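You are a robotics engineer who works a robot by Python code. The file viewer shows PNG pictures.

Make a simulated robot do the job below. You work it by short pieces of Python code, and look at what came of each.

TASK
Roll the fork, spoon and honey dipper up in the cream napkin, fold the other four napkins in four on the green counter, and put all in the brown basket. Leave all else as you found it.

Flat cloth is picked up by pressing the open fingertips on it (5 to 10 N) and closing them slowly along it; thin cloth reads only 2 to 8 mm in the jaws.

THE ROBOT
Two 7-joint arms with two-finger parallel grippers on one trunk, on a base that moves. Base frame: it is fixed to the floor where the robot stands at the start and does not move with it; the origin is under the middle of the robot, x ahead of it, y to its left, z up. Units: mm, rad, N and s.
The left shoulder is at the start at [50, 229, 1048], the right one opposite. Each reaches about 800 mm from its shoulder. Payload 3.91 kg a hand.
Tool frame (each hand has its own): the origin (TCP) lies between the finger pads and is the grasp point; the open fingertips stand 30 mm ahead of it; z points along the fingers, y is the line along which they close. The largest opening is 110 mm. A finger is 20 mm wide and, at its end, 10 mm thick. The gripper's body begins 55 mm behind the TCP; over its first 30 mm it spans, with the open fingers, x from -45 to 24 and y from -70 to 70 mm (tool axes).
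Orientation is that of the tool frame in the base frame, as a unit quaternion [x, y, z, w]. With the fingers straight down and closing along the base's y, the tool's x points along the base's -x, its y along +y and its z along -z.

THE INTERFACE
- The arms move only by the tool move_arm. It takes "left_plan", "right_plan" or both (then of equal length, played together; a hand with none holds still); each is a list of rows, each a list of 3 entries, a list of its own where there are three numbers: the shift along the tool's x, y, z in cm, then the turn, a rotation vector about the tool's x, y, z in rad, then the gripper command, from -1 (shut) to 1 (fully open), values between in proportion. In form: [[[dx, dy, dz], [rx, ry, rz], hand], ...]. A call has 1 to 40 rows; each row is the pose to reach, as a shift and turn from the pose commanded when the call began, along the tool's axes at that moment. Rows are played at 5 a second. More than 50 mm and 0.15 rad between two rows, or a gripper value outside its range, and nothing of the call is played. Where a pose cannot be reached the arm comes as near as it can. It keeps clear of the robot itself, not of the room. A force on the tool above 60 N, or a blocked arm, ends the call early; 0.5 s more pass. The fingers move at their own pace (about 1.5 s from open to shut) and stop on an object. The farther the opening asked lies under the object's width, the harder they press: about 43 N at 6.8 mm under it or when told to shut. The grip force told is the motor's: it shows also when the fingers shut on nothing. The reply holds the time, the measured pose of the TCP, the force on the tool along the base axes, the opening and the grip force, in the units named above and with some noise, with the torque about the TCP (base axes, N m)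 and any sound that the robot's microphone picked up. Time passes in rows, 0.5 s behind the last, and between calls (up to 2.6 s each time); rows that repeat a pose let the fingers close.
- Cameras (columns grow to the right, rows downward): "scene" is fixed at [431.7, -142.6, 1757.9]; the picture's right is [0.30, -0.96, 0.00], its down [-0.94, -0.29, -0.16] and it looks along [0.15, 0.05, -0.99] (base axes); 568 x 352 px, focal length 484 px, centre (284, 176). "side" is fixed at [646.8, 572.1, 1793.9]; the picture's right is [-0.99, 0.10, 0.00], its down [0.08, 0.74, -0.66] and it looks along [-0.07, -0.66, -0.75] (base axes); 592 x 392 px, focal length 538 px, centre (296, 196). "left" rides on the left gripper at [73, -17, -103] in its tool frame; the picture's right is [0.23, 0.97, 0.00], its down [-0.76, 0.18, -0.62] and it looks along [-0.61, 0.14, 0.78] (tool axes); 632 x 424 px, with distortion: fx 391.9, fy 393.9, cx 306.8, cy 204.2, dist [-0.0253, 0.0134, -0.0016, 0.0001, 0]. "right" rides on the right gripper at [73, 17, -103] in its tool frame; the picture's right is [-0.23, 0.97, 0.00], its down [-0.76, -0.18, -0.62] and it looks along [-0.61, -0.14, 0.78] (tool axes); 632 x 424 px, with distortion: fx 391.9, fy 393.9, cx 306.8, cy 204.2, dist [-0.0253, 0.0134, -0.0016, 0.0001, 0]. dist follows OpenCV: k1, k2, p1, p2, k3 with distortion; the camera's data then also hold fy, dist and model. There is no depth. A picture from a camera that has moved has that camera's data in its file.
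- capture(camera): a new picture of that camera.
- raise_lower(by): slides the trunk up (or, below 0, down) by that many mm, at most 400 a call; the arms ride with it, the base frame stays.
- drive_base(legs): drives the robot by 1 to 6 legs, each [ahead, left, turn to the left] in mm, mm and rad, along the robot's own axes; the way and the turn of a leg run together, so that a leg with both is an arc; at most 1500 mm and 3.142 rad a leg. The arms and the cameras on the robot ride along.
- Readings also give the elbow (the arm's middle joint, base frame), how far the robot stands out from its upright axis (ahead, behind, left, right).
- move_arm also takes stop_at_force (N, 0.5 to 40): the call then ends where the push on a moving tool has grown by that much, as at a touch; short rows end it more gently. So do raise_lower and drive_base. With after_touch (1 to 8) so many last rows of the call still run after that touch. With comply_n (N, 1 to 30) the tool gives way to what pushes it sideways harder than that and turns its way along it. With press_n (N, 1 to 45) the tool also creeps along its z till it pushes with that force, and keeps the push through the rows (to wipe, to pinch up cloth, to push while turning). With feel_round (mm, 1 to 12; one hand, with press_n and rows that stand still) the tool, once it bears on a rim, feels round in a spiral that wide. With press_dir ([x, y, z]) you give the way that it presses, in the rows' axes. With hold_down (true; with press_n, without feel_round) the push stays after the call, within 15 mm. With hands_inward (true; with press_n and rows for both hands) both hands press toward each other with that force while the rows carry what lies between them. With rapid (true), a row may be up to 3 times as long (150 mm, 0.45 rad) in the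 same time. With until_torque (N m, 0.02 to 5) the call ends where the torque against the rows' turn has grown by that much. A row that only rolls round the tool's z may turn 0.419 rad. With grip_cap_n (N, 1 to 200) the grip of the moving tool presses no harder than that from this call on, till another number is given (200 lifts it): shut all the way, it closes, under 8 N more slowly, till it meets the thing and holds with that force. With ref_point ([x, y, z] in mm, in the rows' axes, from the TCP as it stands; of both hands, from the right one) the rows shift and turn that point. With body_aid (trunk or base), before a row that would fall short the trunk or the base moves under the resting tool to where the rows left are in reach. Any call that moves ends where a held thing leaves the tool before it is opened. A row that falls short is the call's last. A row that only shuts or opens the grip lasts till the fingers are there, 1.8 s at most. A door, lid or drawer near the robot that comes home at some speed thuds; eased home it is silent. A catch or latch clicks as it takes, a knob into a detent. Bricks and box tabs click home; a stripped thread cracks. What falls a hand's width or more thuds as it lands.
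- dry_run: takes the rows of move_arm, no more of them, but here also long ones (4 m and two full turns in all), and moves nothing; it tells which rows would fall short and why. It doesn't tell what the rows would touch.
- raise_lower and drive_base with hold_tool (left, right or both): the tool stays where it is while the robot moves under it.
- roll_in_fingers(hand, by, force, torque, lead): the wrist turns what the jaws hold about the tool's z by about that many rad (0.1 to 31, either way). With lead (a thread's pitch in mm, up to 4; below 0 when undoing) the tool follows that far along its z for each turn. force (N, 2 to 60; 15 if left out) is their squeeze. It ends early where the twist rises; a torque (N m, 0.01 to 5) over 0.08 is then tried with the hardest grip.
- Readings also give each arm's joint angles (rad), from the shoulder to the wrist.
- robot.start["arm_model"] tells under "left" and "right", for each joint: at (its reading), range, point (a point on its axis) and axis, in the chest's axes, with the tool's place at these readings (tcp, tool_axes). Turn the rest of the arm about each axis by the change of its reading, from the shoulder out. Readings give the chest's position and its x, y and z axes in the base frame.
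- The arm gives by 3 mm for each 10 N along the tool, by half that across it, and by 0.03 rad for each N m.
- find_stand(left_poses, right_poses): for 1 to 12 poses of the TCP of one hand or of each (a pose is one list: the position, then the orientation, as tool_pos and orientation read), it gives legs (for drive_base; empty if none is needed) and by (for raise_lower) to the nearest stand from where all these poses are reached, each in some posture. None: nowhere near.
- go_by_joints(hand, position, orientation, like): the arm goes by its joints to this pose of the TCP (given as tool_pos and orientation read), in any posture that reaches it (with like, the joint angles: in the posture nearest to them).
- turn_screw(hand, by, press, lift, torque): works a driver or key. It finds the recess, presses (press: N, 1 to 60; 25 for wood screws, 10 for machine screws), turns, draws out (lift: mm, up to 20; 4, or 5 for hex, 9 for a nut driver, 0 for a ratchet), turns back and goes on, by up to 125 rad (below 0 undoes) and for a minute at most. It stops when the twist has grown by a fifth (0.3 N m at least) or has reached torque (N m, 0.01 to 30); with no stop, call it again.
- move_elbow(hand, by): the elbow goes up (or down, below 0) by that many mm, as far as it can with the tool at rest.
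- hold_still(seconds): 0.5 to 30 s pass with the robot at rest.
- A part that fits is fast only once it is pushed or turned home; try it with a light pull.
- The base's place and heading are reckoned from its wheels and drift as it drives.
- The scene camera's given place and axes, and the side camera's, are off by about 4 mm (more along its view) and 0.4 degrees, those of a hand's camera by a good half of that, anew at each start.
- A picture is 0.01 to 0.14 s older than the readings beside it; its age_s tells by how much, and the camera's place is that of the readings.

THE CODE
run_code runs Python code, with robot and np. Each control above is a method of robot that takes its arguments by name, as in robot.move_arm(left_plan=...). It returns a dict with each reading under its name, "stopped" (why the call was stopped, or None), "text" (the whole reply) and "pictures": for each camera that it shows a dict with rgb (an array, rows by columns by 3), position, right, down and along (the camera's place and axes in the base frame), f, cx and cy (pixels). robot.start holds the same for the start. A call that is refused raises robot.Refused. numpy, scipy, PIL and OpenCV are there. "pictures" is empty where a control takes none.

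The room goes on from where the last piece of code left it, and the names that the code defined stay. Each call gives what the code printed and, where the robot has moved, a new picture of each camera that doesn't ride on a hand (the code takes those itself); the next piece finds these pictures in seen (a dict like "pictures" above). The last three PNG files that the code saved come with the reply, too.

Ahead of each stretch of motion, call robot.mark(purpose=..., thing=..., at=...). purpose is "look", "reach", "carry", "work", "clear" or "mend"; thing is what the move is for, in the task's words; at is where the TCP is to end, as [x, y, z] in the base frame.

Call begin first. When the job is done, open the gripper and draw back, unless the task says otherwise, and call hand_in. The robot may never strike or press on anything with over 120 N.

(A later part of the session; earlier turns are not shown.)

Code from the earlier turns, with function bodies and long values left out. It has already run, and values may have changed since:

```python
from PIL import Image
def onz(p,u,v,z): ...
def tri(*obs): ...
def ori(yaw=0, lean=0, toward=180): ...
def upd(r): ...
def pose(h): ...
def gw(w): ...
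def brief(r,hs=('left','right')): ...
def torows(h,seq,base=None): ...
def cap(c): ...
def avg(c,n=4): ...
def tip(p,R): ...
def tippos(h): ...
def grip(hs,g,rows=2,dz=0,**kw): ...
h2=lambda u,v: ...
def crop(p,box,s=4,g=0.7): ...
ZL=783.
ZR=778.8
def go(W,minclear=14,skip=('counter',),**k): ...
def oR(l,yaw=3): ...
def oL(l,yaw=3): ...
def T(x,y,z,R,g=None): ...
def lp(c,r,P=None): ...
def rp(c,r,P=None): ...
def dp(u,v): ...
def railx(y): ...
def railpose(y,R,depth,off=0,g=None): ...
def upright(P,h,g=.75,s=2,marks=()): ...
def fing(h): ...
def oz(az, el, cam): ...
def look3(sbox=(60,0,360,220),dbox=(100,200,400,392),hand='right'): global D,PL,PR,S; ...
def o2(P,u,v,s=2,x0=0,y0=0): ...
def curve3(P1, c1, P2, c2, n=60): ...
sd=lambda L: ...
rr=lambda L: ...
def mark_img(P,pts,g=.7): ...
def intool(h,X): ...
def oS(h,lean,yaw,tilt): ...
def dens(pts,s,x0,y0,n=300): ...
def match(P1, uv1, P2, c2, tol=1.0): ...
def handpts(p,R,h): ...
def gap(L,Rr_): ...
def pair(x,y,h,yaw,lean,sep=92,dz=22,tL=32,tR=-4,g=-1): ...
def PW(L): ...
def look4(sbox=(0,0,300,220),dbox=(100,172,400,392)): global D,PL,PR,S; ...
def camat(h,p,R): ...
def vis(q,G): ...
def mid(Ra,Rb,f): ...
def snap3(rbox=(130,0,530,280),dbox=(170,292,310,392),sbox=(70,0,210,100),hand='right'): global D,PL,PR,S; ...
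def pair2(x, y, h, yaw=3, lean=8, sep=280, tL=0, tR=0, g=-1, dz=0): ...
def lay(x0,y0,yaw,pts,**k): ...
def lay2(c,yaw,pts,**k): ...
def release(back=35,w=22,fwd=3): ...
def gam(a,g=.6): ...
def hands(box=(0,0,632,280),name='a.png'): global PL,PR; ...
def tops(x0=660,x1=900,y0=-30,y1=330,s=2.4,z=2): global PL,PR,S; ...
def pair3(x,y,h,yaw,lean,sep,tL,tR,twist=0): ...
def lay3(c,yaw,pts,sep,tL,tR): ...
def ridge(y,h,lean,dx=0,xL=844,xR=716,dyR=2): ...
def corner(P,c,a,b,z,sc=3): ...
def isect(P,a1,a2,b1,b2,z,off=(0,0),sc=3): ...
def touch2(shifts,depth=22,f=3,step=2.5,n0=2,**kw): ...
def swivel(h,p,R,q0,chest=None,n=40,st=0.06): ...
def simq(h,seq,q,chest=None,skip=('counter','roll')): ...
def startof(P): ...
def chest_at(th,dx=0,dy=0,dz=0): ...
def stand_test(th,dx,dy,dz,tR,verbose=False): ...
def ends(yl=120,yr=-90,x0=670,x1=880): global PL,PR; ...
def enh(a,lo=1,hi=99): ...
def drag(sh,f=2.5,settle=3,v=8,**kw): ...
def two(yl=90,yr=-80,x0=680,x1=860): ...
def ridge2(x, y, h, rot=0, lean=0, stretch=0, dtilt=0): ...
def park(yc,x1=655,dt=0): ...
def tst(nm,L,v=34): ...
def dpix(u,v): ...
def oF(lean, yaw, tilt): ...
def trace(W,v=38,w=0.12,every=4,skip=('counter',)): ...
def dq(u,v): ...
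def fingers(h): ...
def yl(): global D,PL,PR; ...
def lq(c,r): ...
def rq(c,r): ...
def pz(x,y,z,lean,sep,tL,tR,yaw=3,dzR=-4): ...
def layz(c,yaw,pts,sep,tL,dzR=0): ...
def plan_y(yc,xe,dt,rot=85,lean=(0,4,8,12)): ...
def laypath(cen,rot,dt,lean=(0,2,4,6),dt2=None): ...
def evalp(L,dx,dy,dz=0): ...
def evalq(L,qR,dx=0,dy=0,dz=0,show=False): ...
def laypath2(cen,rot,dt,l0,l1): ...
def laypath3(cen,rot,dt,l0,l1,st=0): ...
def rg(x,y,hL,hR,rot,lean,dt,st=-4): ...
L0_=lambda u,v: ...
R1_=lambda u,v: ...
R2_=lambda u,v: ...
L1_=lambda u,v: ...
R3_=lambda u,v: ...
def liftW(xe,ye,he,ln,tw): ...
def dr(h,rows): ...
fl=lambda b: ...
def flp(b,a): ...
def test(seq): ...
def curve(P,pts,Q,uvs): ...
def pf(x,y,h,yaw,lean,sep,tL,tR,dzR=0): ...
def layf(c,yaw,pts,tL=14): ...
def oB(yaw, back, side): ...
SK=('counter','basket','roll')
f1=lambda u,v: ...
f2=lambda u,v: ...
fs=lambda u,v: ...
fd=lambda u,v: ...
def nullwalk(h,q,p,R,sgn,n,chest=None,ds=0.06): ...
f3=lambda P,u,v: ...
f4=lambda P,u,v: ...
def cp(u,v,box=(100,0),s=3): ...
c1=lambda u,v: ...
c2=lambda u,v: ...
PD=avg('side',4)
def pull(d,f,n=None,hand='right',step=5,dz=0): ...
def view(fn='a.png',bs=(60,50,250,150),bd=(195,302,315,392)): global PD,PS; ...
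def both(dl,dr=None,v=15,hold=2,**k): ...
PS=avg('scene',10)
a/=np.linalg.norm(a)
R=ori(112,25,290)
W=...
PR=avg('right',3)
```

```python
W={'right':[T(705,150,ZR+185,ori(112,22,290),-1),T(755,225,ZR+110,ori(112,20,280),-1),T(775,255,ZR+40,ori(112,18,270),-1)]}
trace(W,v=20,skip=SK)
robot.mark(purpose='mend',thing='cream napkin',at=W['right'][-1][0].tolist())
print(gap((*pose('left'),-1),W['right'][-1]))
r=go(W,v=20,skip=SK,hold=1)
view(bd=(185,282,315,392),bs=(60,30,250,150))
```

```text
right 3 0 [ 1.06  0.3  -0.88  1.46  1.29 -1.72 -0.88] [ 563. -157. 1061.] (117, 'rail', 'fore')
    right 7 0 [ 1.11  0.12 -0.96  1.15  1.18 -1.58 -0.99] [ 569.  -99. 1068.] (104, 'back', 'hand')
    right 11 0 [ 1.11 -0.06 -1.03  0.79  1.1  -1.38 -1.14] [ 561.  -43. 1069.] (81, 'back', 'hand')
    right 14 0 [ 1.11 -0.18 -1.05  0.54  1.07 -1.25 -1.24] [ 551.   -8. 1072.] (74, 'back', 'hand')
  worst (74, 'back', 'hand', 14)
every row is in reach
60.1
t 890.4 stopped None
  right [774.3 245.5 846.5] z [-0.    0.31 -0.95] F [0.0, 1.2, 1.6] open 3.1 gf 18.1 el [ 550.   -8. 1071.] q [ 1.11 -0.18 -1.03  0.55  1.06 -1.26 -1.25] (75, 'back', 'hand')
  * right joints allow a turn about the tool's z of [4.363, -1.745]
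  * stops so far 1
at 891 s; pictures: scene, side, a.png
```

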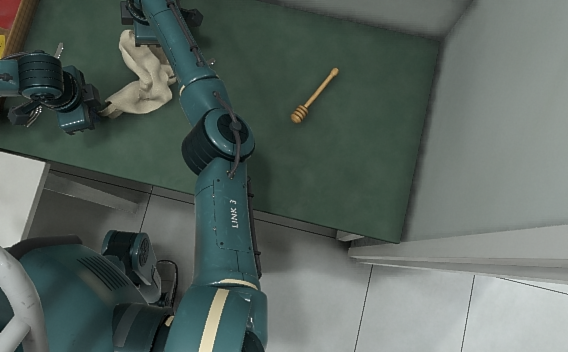

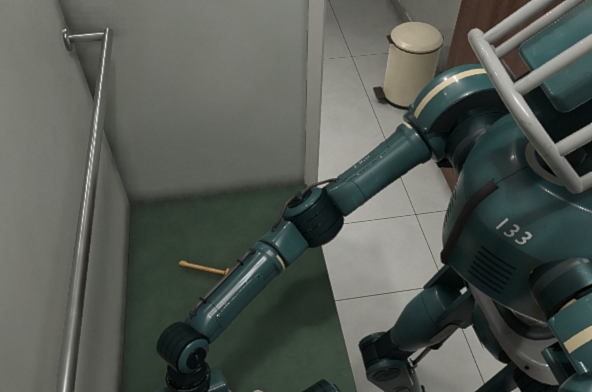

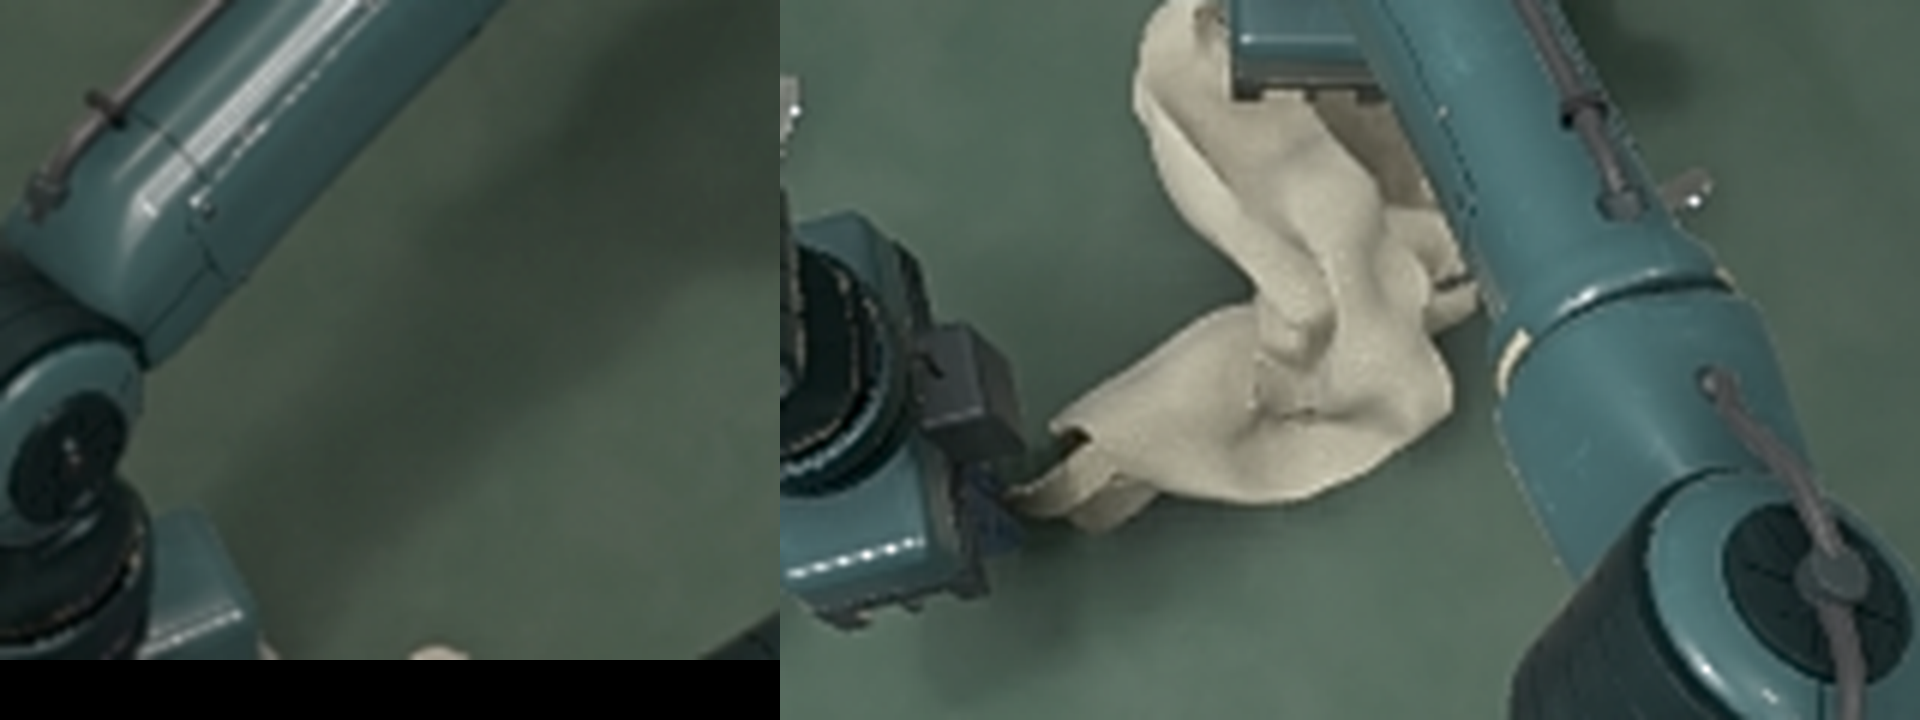

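```python
for h in (5,30,50): print(onz(PS,214,61,ZR+h).round(),onz(PS,172,77,ZR+h).round())
W={'right':[T(775,256,ZR+36,ori(112,18,270),gw(30)),T(776,245,ZR+75,ori(114,16,270),gw(45)),T(760,150,ZR+120,ori(122,5,270),gw(50)),T(755,95,ZR+115,ori(128),gw(50))]}
trace(W,v=30,skip=SK)
robot.mark(purpose='mend',thing='spoon',at=W['right'][-1][0].tolist())
r=go(W,v=30,skip=SK)
view(bd=(185,282,315,392),bs=(60,20,250,140));PR=avg('right',3)
Image.fromarray(crop(PR,(100,0,560,300),3,.8)).save('b.png')
```

```text
[772. 119. 784.] [713. 192. 784.]
[764. 112. 809.] [705. 183. 809.]
[757. 106. 829.] [700. 176. 829.]
    right 3 0 [ 1.15 -0.1  -1.05  0.73  1.05 -1.41 -1.19] [ 562.  -30. 1081.] (75, 'back', 'hand')
    right 7 0 [ 1.15  0.19 -1.1   1.17  1.06 -1.7  -1.2 ] [ 574. -119. 1079.] (95, 'back', 'hand')
    right 9 0 [ 1.14  0.26 -1.12  1.24  1.06 -1.73 -1.26] [ 572. -141. 1077.] (96, 'back', 'hand')
  worst (74, 'back', 'hand', 0)
every row is in reach
t 893.1 stopped None
  right [754.6  95.2 924.8] z [ 0. -0. -1.] F [0.3, 0.5, 1.0] open 49.9 gf 0.0 el [ 573. -141. 1080.] q [ 1.15  0.26 -1.13  1.24  1.07 -1.72 -1.25] (97, 'back', 'hand')
  * right joints allow a turn about the tool's z of [4.538, -1.745]
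  * stops so far 1
at 893 s; pictures: scene, side, a.png, b.png
```

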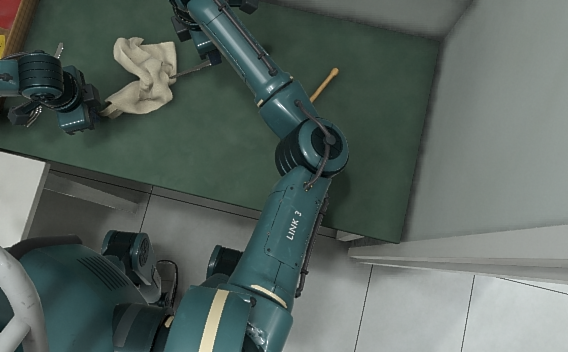

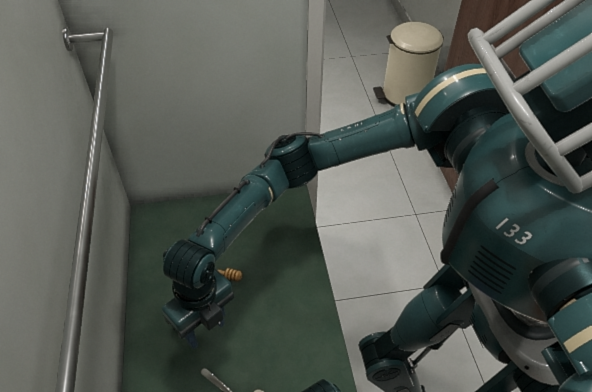

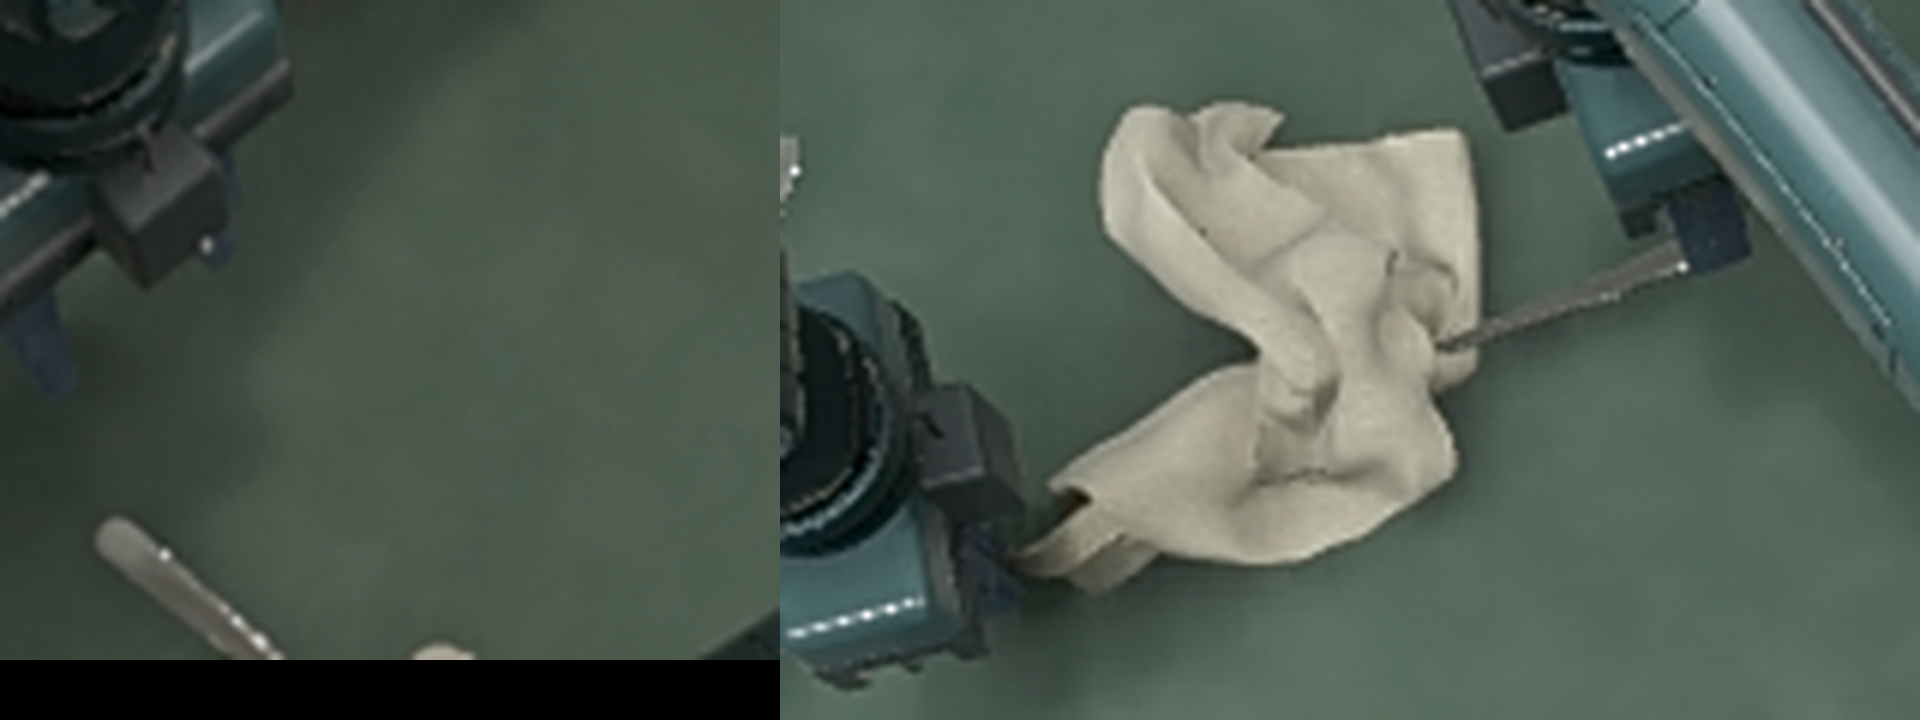

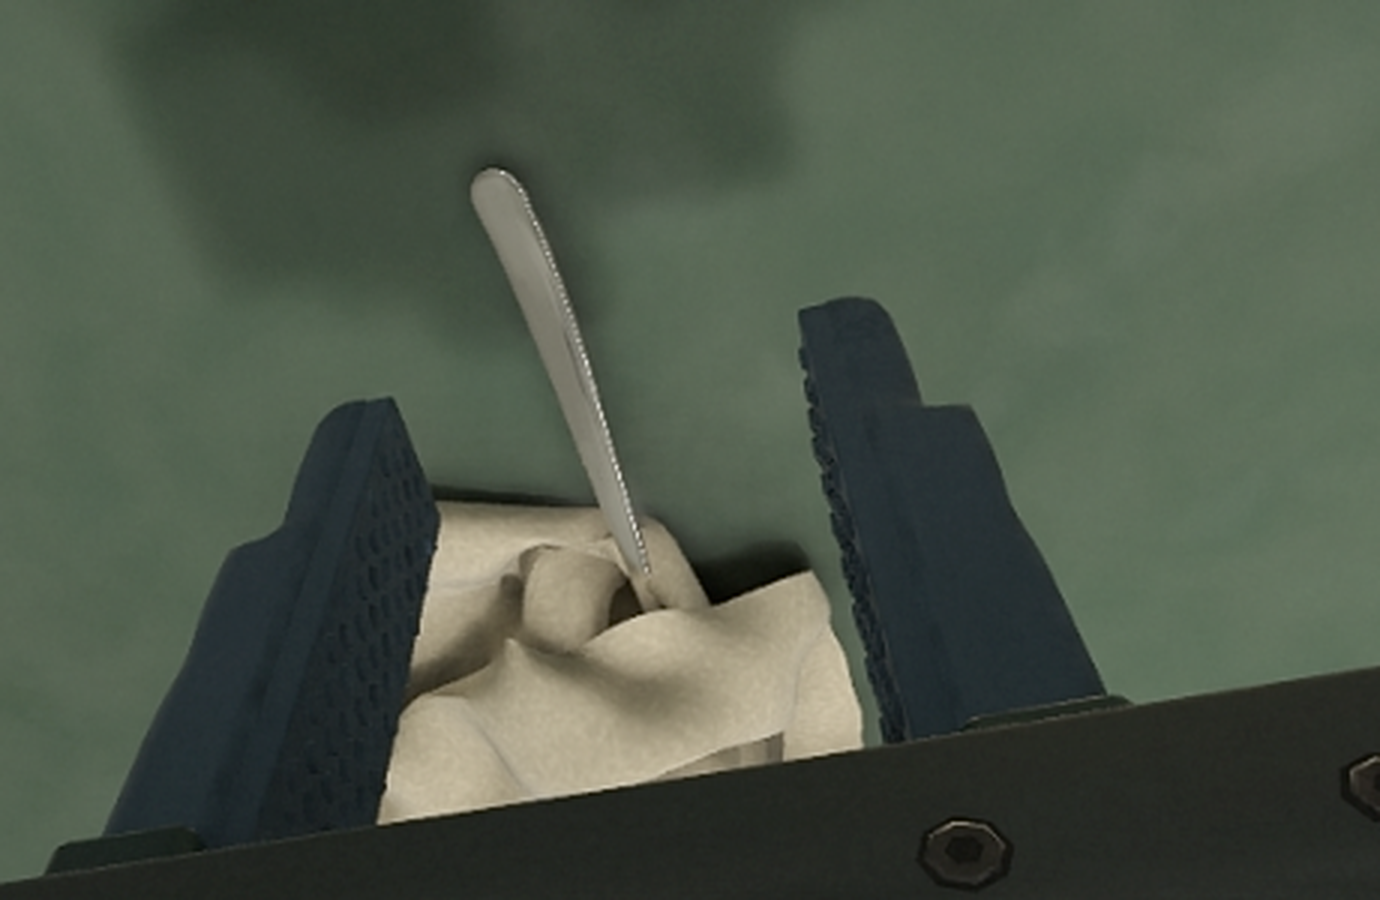

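```python
e,err=tri((PR,*cp(492,170)),(PD,185+102/6+0.8,282+522/6+3.5));print('end',e,err)
e2,err=tri((PR,*cp(492,170)),(PD,185+102/6-0.8,282+522/6-3.5));print('end',e2,err)
e3,err=tri((PR,*cp(492,170)),(PD,185+102/6,282+522/6));print('end',e3,err)
n,err=tri((PR,*cp(650,600)),(PS,60+(1440-780)/6,20+350/6));print('neck',n,err)
for h in (0,5,10,15): print(onz(PR,*cp(492,170),ZR+h).round(),onz(PR,*cp(565,355),ZR+h).round(),onz(PR,*cp(650,600),ZR+h).round())
```

```text
end [779.9 112.9 771.4] [3.2, 3.2]
end [780.7 106.7 790. ] [3.2, 3.2]
end [780.3 109.8 780.7] [3.2, 3.2]
neck [704.5 189.4 793.8] [2.2, 2.2]
[777. 110. 779.] [747. 142. 779.] [699. 197. 779.]
[777. 108. 784.] [748. 139. 784.] [700. 194. 784.]
[777. 106. 789.] [749. 137. 789.] [702. 190. 789.]
[778. 105. 794.] [749. 135. 794.] [704. 187. 794.]
at 893 s; pictures: none, as the robot has not moved
```

```python
R=ori(133)
W={'right':[T(747,135,ZR+45,R,gw(36)),T(746,140,ZR+2.5,R,gw(32))]}
robot.mark(purpose='mend',thing='spoon',at=W['right'][-1][0].tolist())
r=go(W,v=[30,16],skip=SK,quiet=True)
P1=cap('right')
r=grip('right',-1,rows=2,grip_cap_n=200)
P2=cap('right')
Image.fromarray(np.hstack([crop(P1,(160,0,460,280),3,.8),crop(P2,(160,0,460,280),3,.8)])).save('a.png')
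```

```text
t 896.2 stopped None
  right [746.3 140.  813. ] z [-0.  0. -1.] F [-0.5, -0.1, 5.5] open 0.0 gf 32.8 el [ 555.  -88. 1042.] q [ 1.03  0.09 -1.22  0.95  0.97 -1.48 -1.39] (56, 'roll', 'hand')
  * left_mean force [0.13, -0.36, 0.48]
  * right_mean force [-0.15, 0.1, 4.04]
  * right joints allow a turn about the tool's z of [4.887, -1.571]
  * stops so far 1
at 896 s; pictures: scene, side, a.png
```

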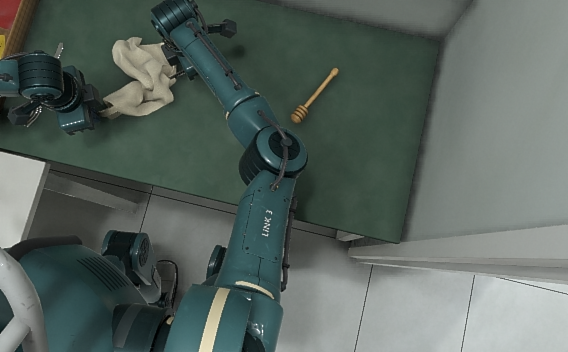

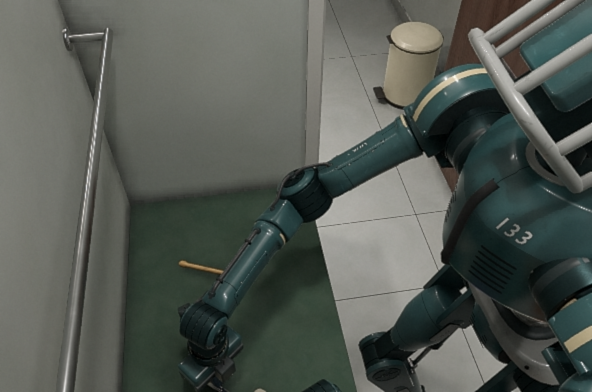

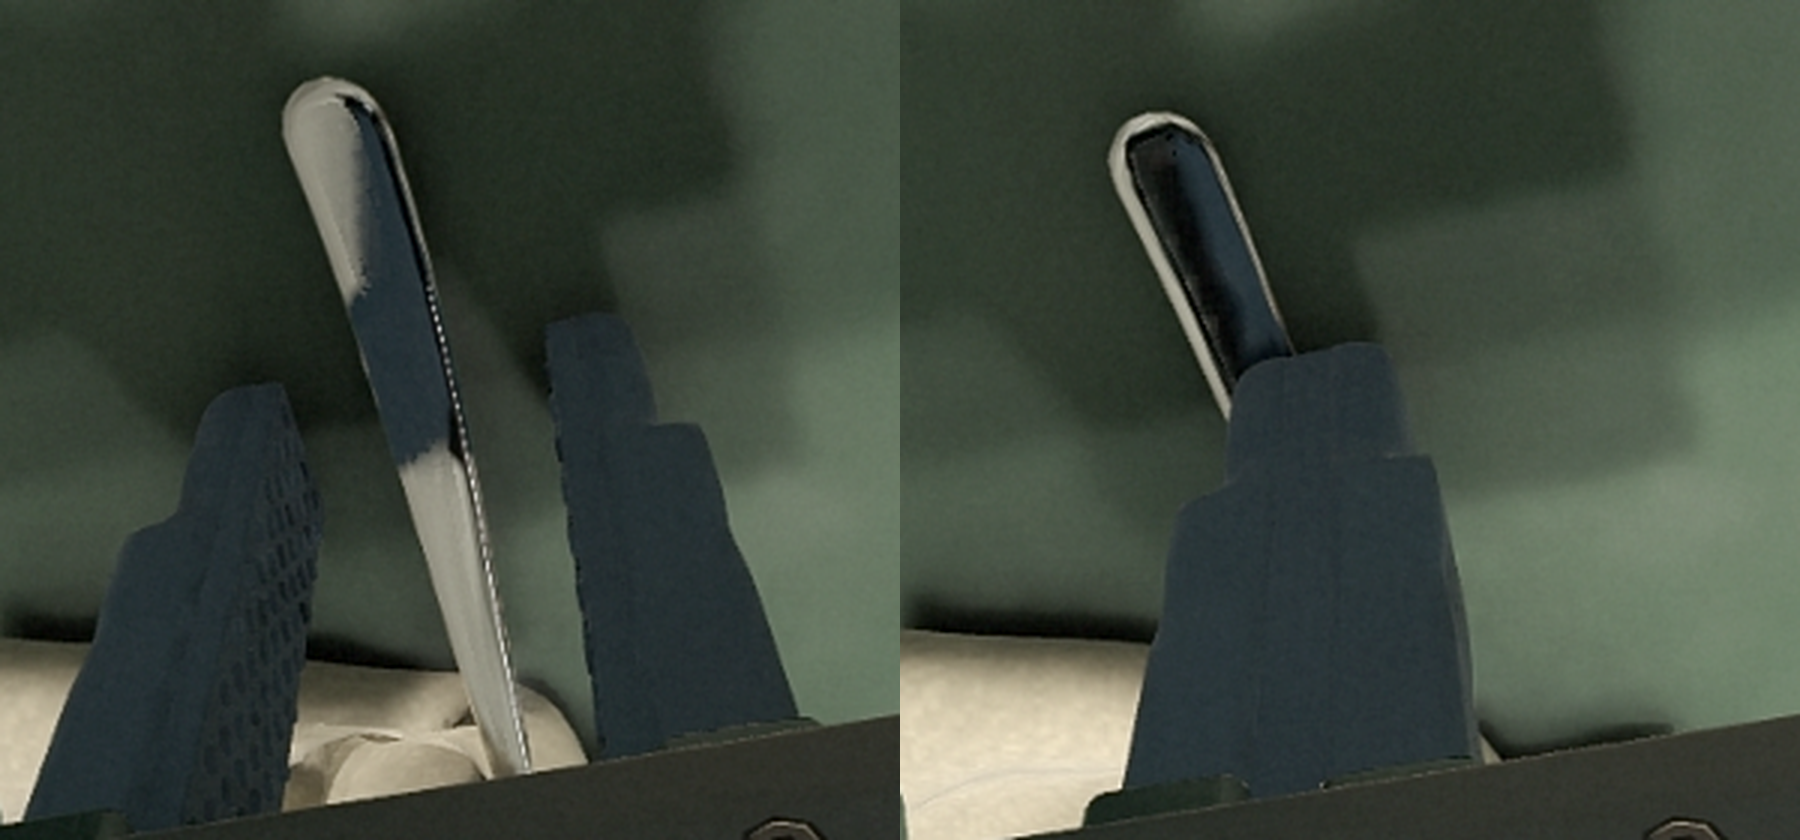

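```python
W={'right':[T(746,140,ZR+8,R,gw(30)),T(730,158,ZR+6,R,gw(30))]}
robot.mark(purpose='mend',thing='spoon',at=tip([730,158,ZR],R).tolist())
r=go(W,v=[30,14],skip=SK,quiet=True)
r=touch2({'right':[0,0]},depth=10,f=2.5,step=2)
P1=cap('right')
r=grip('right',-1,rows=2)
P2=cap('right')
Image.fromarray(np.hstack([crop(P1,(160,0,460,280),3,.8),crop(P2,(160,0,460,280),3,.8)])).save('a.png')
```

```text
t 898.8 stopped stopped in row 2 (right hand): the force on the tool changed by as much as was asked; the commanded pose now lies on the row's line, as far along as the tool got
  right [730.4 158.  814.4] z [ 0.01 -0.   -1.  ] F [0.3, 0.2, 2.8] open 30.1 gf 0.0 el [ 552.  -82. 1038.] q [ 1.01  0.06 -1.23  1.    0.95 -1.49 -1.34] (57, 'roll', 'hand')
  * right joints allow a turn about the tool's z of [4.712, -1.745]
  * stops so far 1
  * stopped in row 2 (right hand) the force on the tool changed by as much as was asked; the commanded pose now lies on the row's line, as far along as the tool got
  tips [array([730.6, 157.9, 784.4])]
t 899.9 stopped None
  right [729.9 157.9 814.9] z [ 0.01 -0.   -1.  ] F [0.7, 0.5, 3.5] open 0.0 gf 32.4 el [ 552.  -82. 1038.] q [ 1.01  0.06 -1.23  1.    0.95 -1.5  -1.33] (58, 'roll', 'hand')
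  * left_mean force [0.1, -0.32, 0.49]
  * right_mean force [0.63, 0.36, 2.66]
  * right joints allow a turn about the tool's z of [4.712, -1.745]
  * stops so far 1
at 900 s; pictures: scene, side, a.png
```

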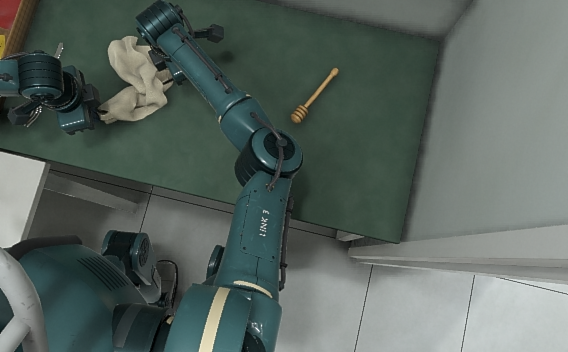

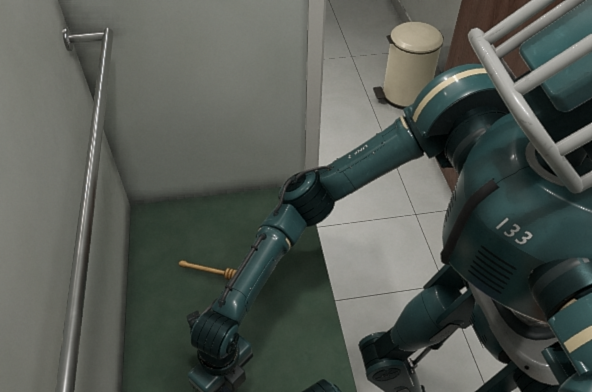

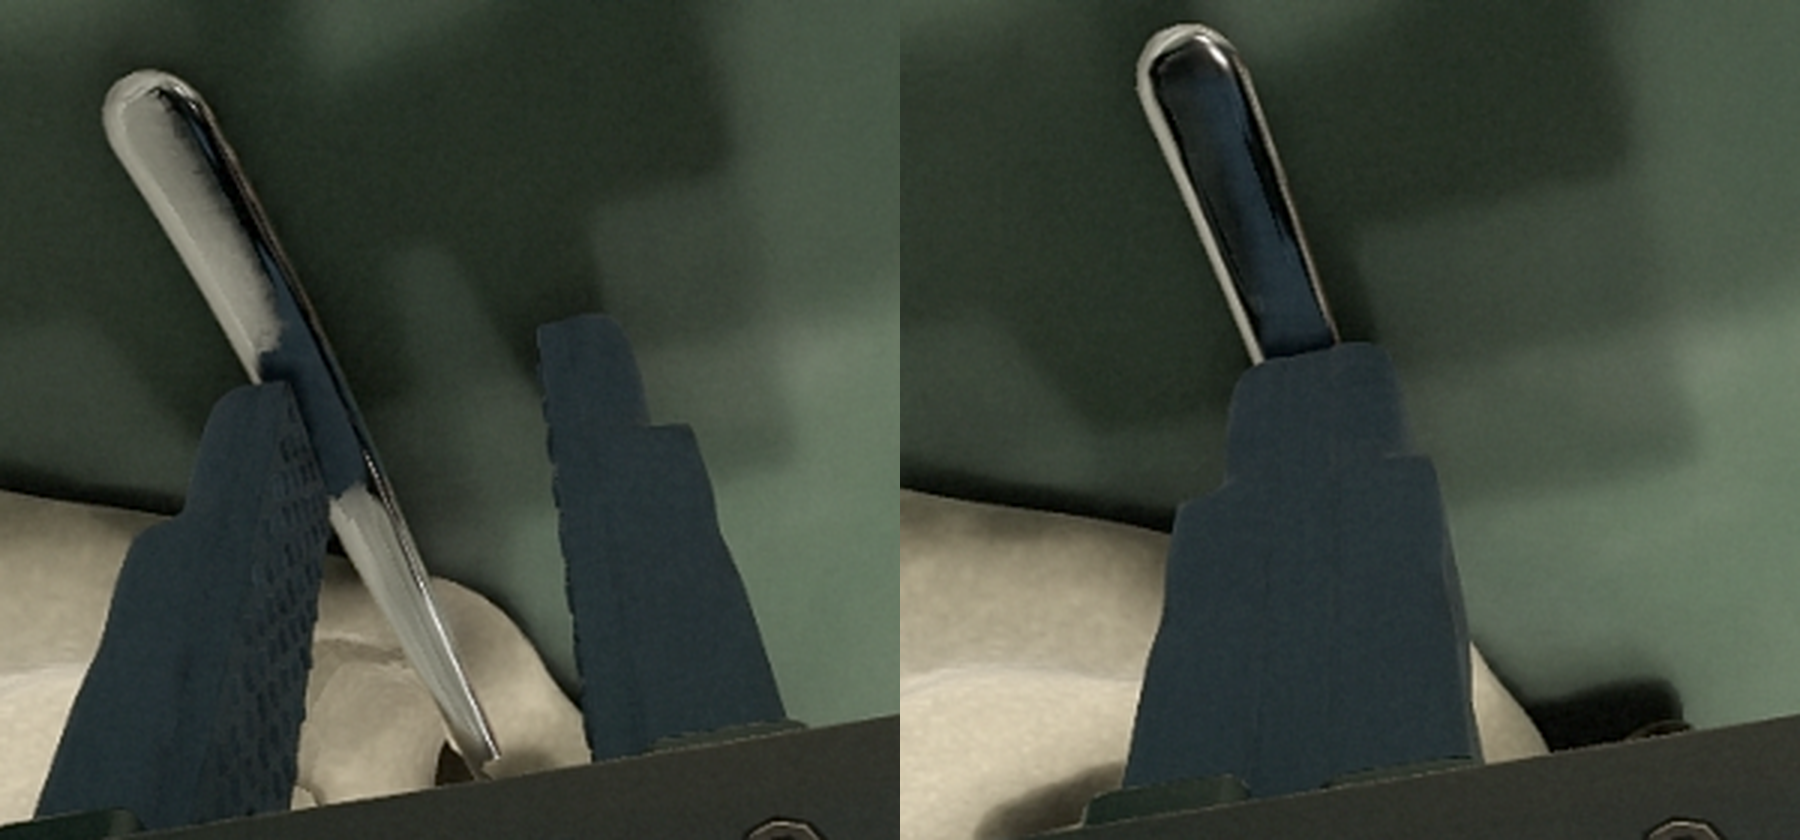

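```python
W={'right':[T(730,158,ZR+14,R,-1),T(730,158,ZR+15,R,gw(44))]}
r=go(W,v=10,skip=SK,quiet=True,hold=1)
r=touch2({'right':[0,0]},depth=20,f=2.5,step=2.5)
P1=cap('right')
Image.fromarray(crop(P1,(160,0,460,280),3,.8)).save('a.png')
```

```text
t 903.9 stopped stopped in row 8 (right hand): the force on the tool changed by as much as was asked; the commanded pose now lies on the row's line, as far along as the tool got
  right [730.4 158.5 806.6] z [ 0. -0. -1.] F [0.1, 0.3, 1.5] open 44.0 gf 0.0 el [ 550.  -78. 1036.] q [ 1.    0.05 -1.23  0.97  0.94 -1.48 -1.35] (50, 'roll', 'hand')
  * right joints allow a turn about the tool's z of [4.712, -1.745]
  * stops so far 1
  * stopped in row 8 (right hand) the force on the tool changed by as much as was asked; the commanded pose now lies on the row's line, as far along as the tool got
  tips [array([730.4, 158.4, 776.6])]
at 904 s; pictures: scene, side, a.png
```

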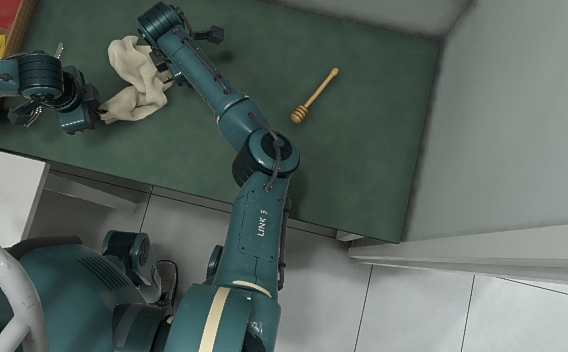

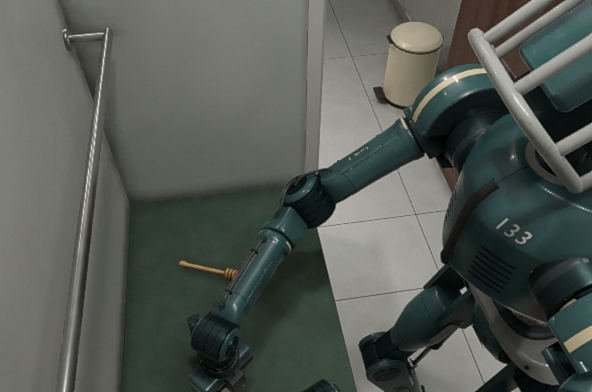

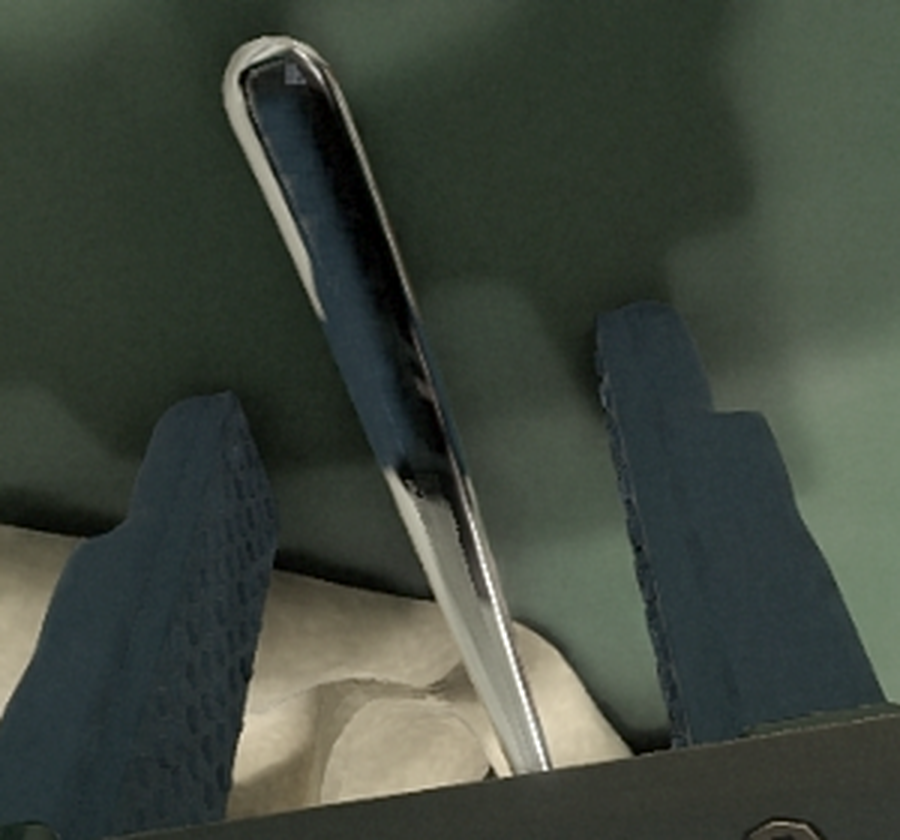

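```python
r=grip('right',-1,rows=2)
if r['right_opening']>5:
    p,R=pose('right')
    robot.mark(purpose='mend',thing='spoon',at=[790,70,ZR+50])
    d=np.array([0.62,-0.785,0]);n=22
    seq=[(p+d*5*(i+1)+[0,0,min(18,4*(i+1))],ori(133-8*(i+1)/n),-1) for i in range(n)]
    r=upd(robot.move_arm(right_plan=torows('right',seq),stop_at_force=8));brief(r)
    view(bd=(185,282,315,392),bs=(60,20,250,140))
```

```text
t 905.1 stopped None
  right [730.4 158.4 806.6] z [ 0. -0. -1.] F [0.2, 0.4, 1.1] open 9.9 gf 43.2 el [ 550.  -79. 1036.] q [ 1.    0.05 -1.23  0.97  0.94 -1.48 -1.35] (50, 'roll', 'hand')
  * left_mean force [0.11, -0.23, 0.55]
  * right_mean force [0.18, 0.38, 1.27]
  * right joints allow a turn about the tool's z of [4.712, -1.745]
  * stops so far 1
t 908.1 stopped stopped in row 11 (right hand): the force on the tool changed by as much as was asked; the commanded pose now lies on the row's line, as far along as the tool got
  left [589.1 297.  844.3] z [ 0.01 -0.01 -1.  ] F [2.7, -2.4, 0.1] open 1.6 gf 42.6 el [ 446.  550. 1123.] q [ 1.29  0.69 -1.76  1.87  1.24 -1.27  0.12] (98, 'roll', 'hand')
  right [755.4 126.  824.9] z [-0.01  0.   -1.  ] F [-2.5, 2.5, 0.6] open 9.9 gf 43.4 el [ 557.  -97. 1045.] q [ 1.03  0.11 -1.18  0.97  0.97 -1.51 -1.37] (68, 'roll', 'hand')
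  * right joints allow a turn about the tool's z of [4.887, -1.745]
  * stops so far 1
  * stopped in row 11 (right hand) the force on the tool changed by as much as was asked; the commanded pose now lies on the row's line, as far along as the tool got
at 908 s; pictures: scene, side, a.png
```

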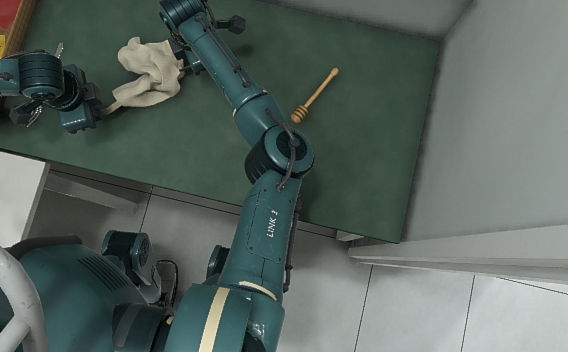

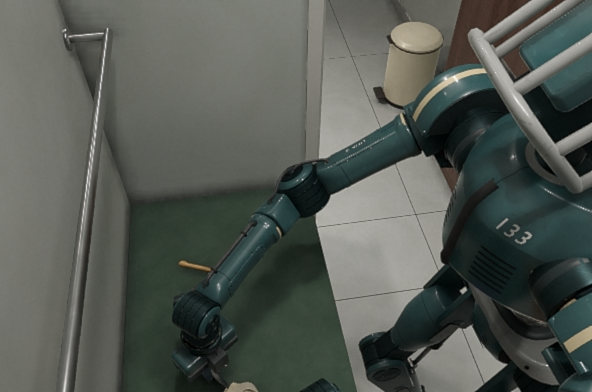

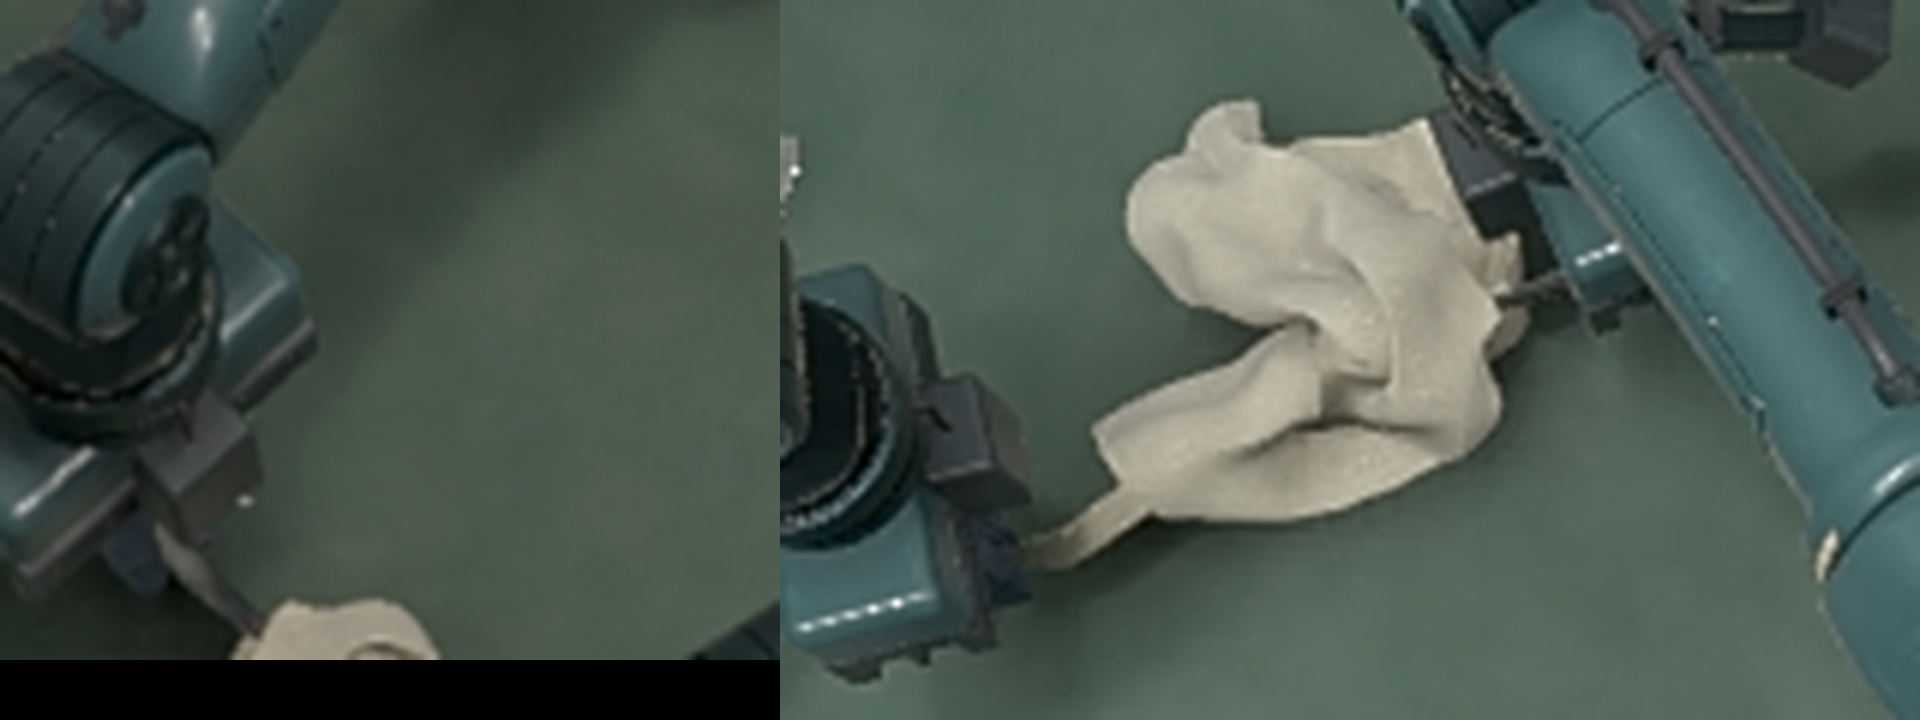

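```python
r=pull(70,17,step=4)
view(bd=(185,282,315,392),bs=(60,20,250,140))
```

```text
t 910.7 stopped stopped in row 11 (right hand): the force on the tool changed by as much as was asked; the commanded pose now lies on the row's line, as far along as the tool got
  left [596.  291.1 846.8] z [ 0.04 -0.03 -1.  ] F [4.2, -3.8, -0.2] open 1.6 gf 43.4 el [ 448.  548. 1123.] q [ 1.29  0.68 -1.75  1.86  1.23 -1.26  0.12] (97, 'roll', 'hand')
  right [771.  111.6 825.7] z [-0.03  0.03 -1.  ] F [-4.1, 4.2, 1.2] open 9.9 gf 43.1 el [ 560. -100. 1050.] q [ 1.05  0.12 -1.15  0.9   1.   -1.49 -1.47] (70, 'roll', 'hand')
  * right joints allow a turn about the tool's z of [4.887, -1.571]
  * stops so far 1
  * stopped in row 11 (right hand) the force on the tool changed by as much as was asked; the commanded pose now lies on the row's line, as far along as the tool got
dist 248.9
at 912 s; pictures: scene, side, a.png
```

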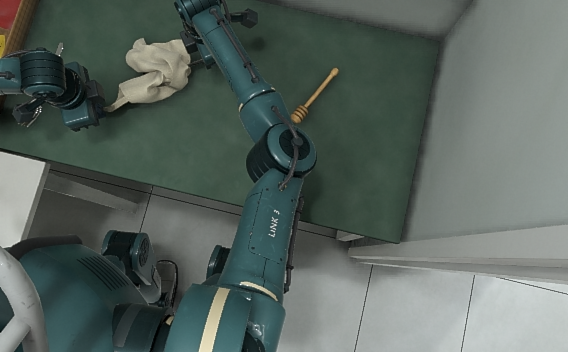

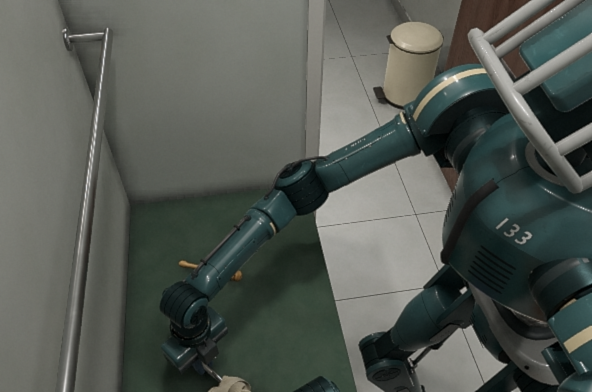

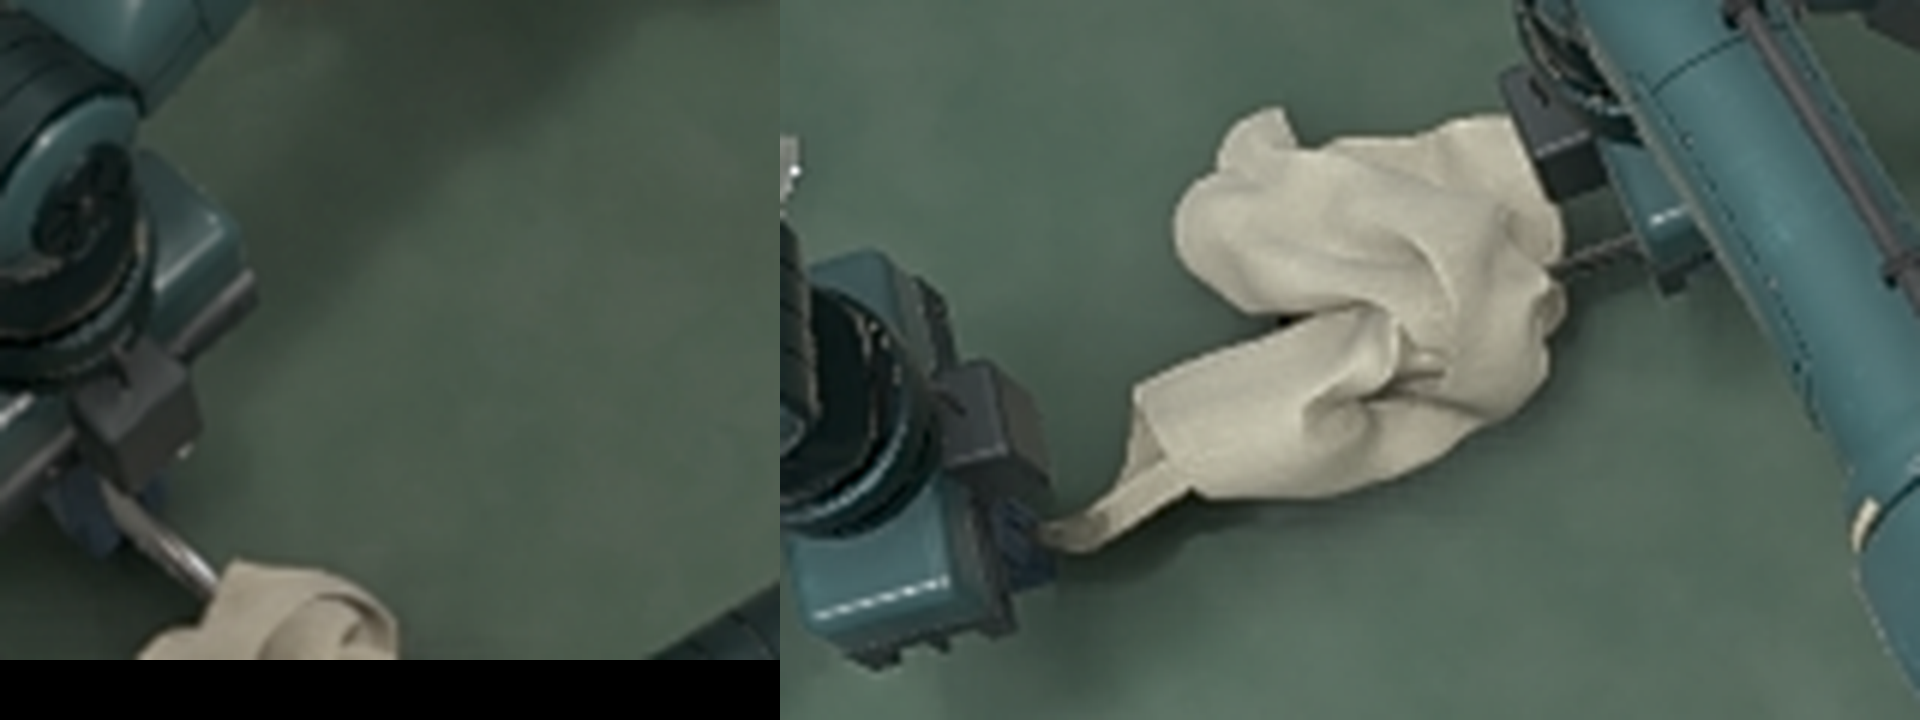

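```python
W={'right':[T(762,121,ZR+20,ori(128),-1),T(760,118,ZR+35,ori(127),-1),T(750,90,ZR+130,ori(120),-1),T(740,50,ZR+215,ori(112),-1)],
   'left':[T(594,293,ZL+28,oB(32,0,0),gw(25)),T(585,305,ZL+50,oB(32,0,0),gw(45)),T(580,330,ZL+140,oB(28,0,-10),gw(70)),T(590,320,ZL+215,oB(25,5,-22),gw(90))]}
trace(W,v=30,skip=SK)
robot.mark(purpose='mend',thing='spoon',at=W['right'][-1][0].tolist())
r=go(W,v=30,skip=SK,hold=2)
view(bd=(185,262,325,392),bs=(60,20,250,140));PL=avg('left',3)
Image.fromarray(crop(PL,(50,0,580,300),3,.8)).save('b.png')
```

```text
right 3 0 [ 1.07  0.18 -1.14  1.11  0.99 -1.62 -1.25] [ 564. -119. 1056.] (96, 'back', 'hand')
    right 7 0 [ 1.16  0.31 -1.02  1.37  1.09 -1.86 -1.04] [ 574. -159. 1087.] (109, 'rail', 'fore')
    right 10 0 [ 1.21  0.37 -0.96  1.45  1.15 -1.97 -0.94] [ 576. -177. 1104.] (84, 'rail', 'fore')
  worst (80, 'back', 'hand', 0)
    left 3 0 [ 1.36  0.8  -1.71  1.97  1.35 -1.31  0.03] [ 425.  576. 1147.] (175, 'white', 'hand')
    left 7 0 [ 1.47  1.   -1.56  2.06  1.62 -1.31 -0.19] [ 379.  612. 1179.] (236, 'rail', 'fore')
    left 10 0 [ 1.5   1.06 -1.48  2.06  1.74 -1.27 -0.26] [ 364.  620. 1187.] (227, 'rail', 'hand')
  worst (151, 'white', 'hand', 0)
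every row is in reach
gap 143.8
t 914.5 stopped None
  right [ 740.3   48.7 1024.1] z [ 0. -0. -1.] F [0.3, 0.3, 0.3] open 9.9 gf 43.4 el [ 582. -198. 1147.] q [ 1.37  0.46 -1.21  1.46  1.35 -1.81 -0.88] (84, 'rail', 'fore')
  left [ 586.3  332.4 1025. ] z [ 0.08 -0.37 -0.93] F [-0.3, 0.1, 0.6] open 91.1 gf 0.0 el [ 363.  620. 1188.] q [ 1.5   1.06 -1.48  2.06  1.74 -1.27 -0.27] (205, 'basket', 'hand')
  * left_mean force [-0.29, 0.04, 0.68]
  * right_mean force [0.16, 0.39, 0.42]
  * left joints allow a turn about the tool's z of [2.618, -3.316]
  * right joints allow a turn about the tool's z of [3.84, -2.094]
  * stops so far 1
at 915 s; pictures: scene, side, a.png, b.png
```

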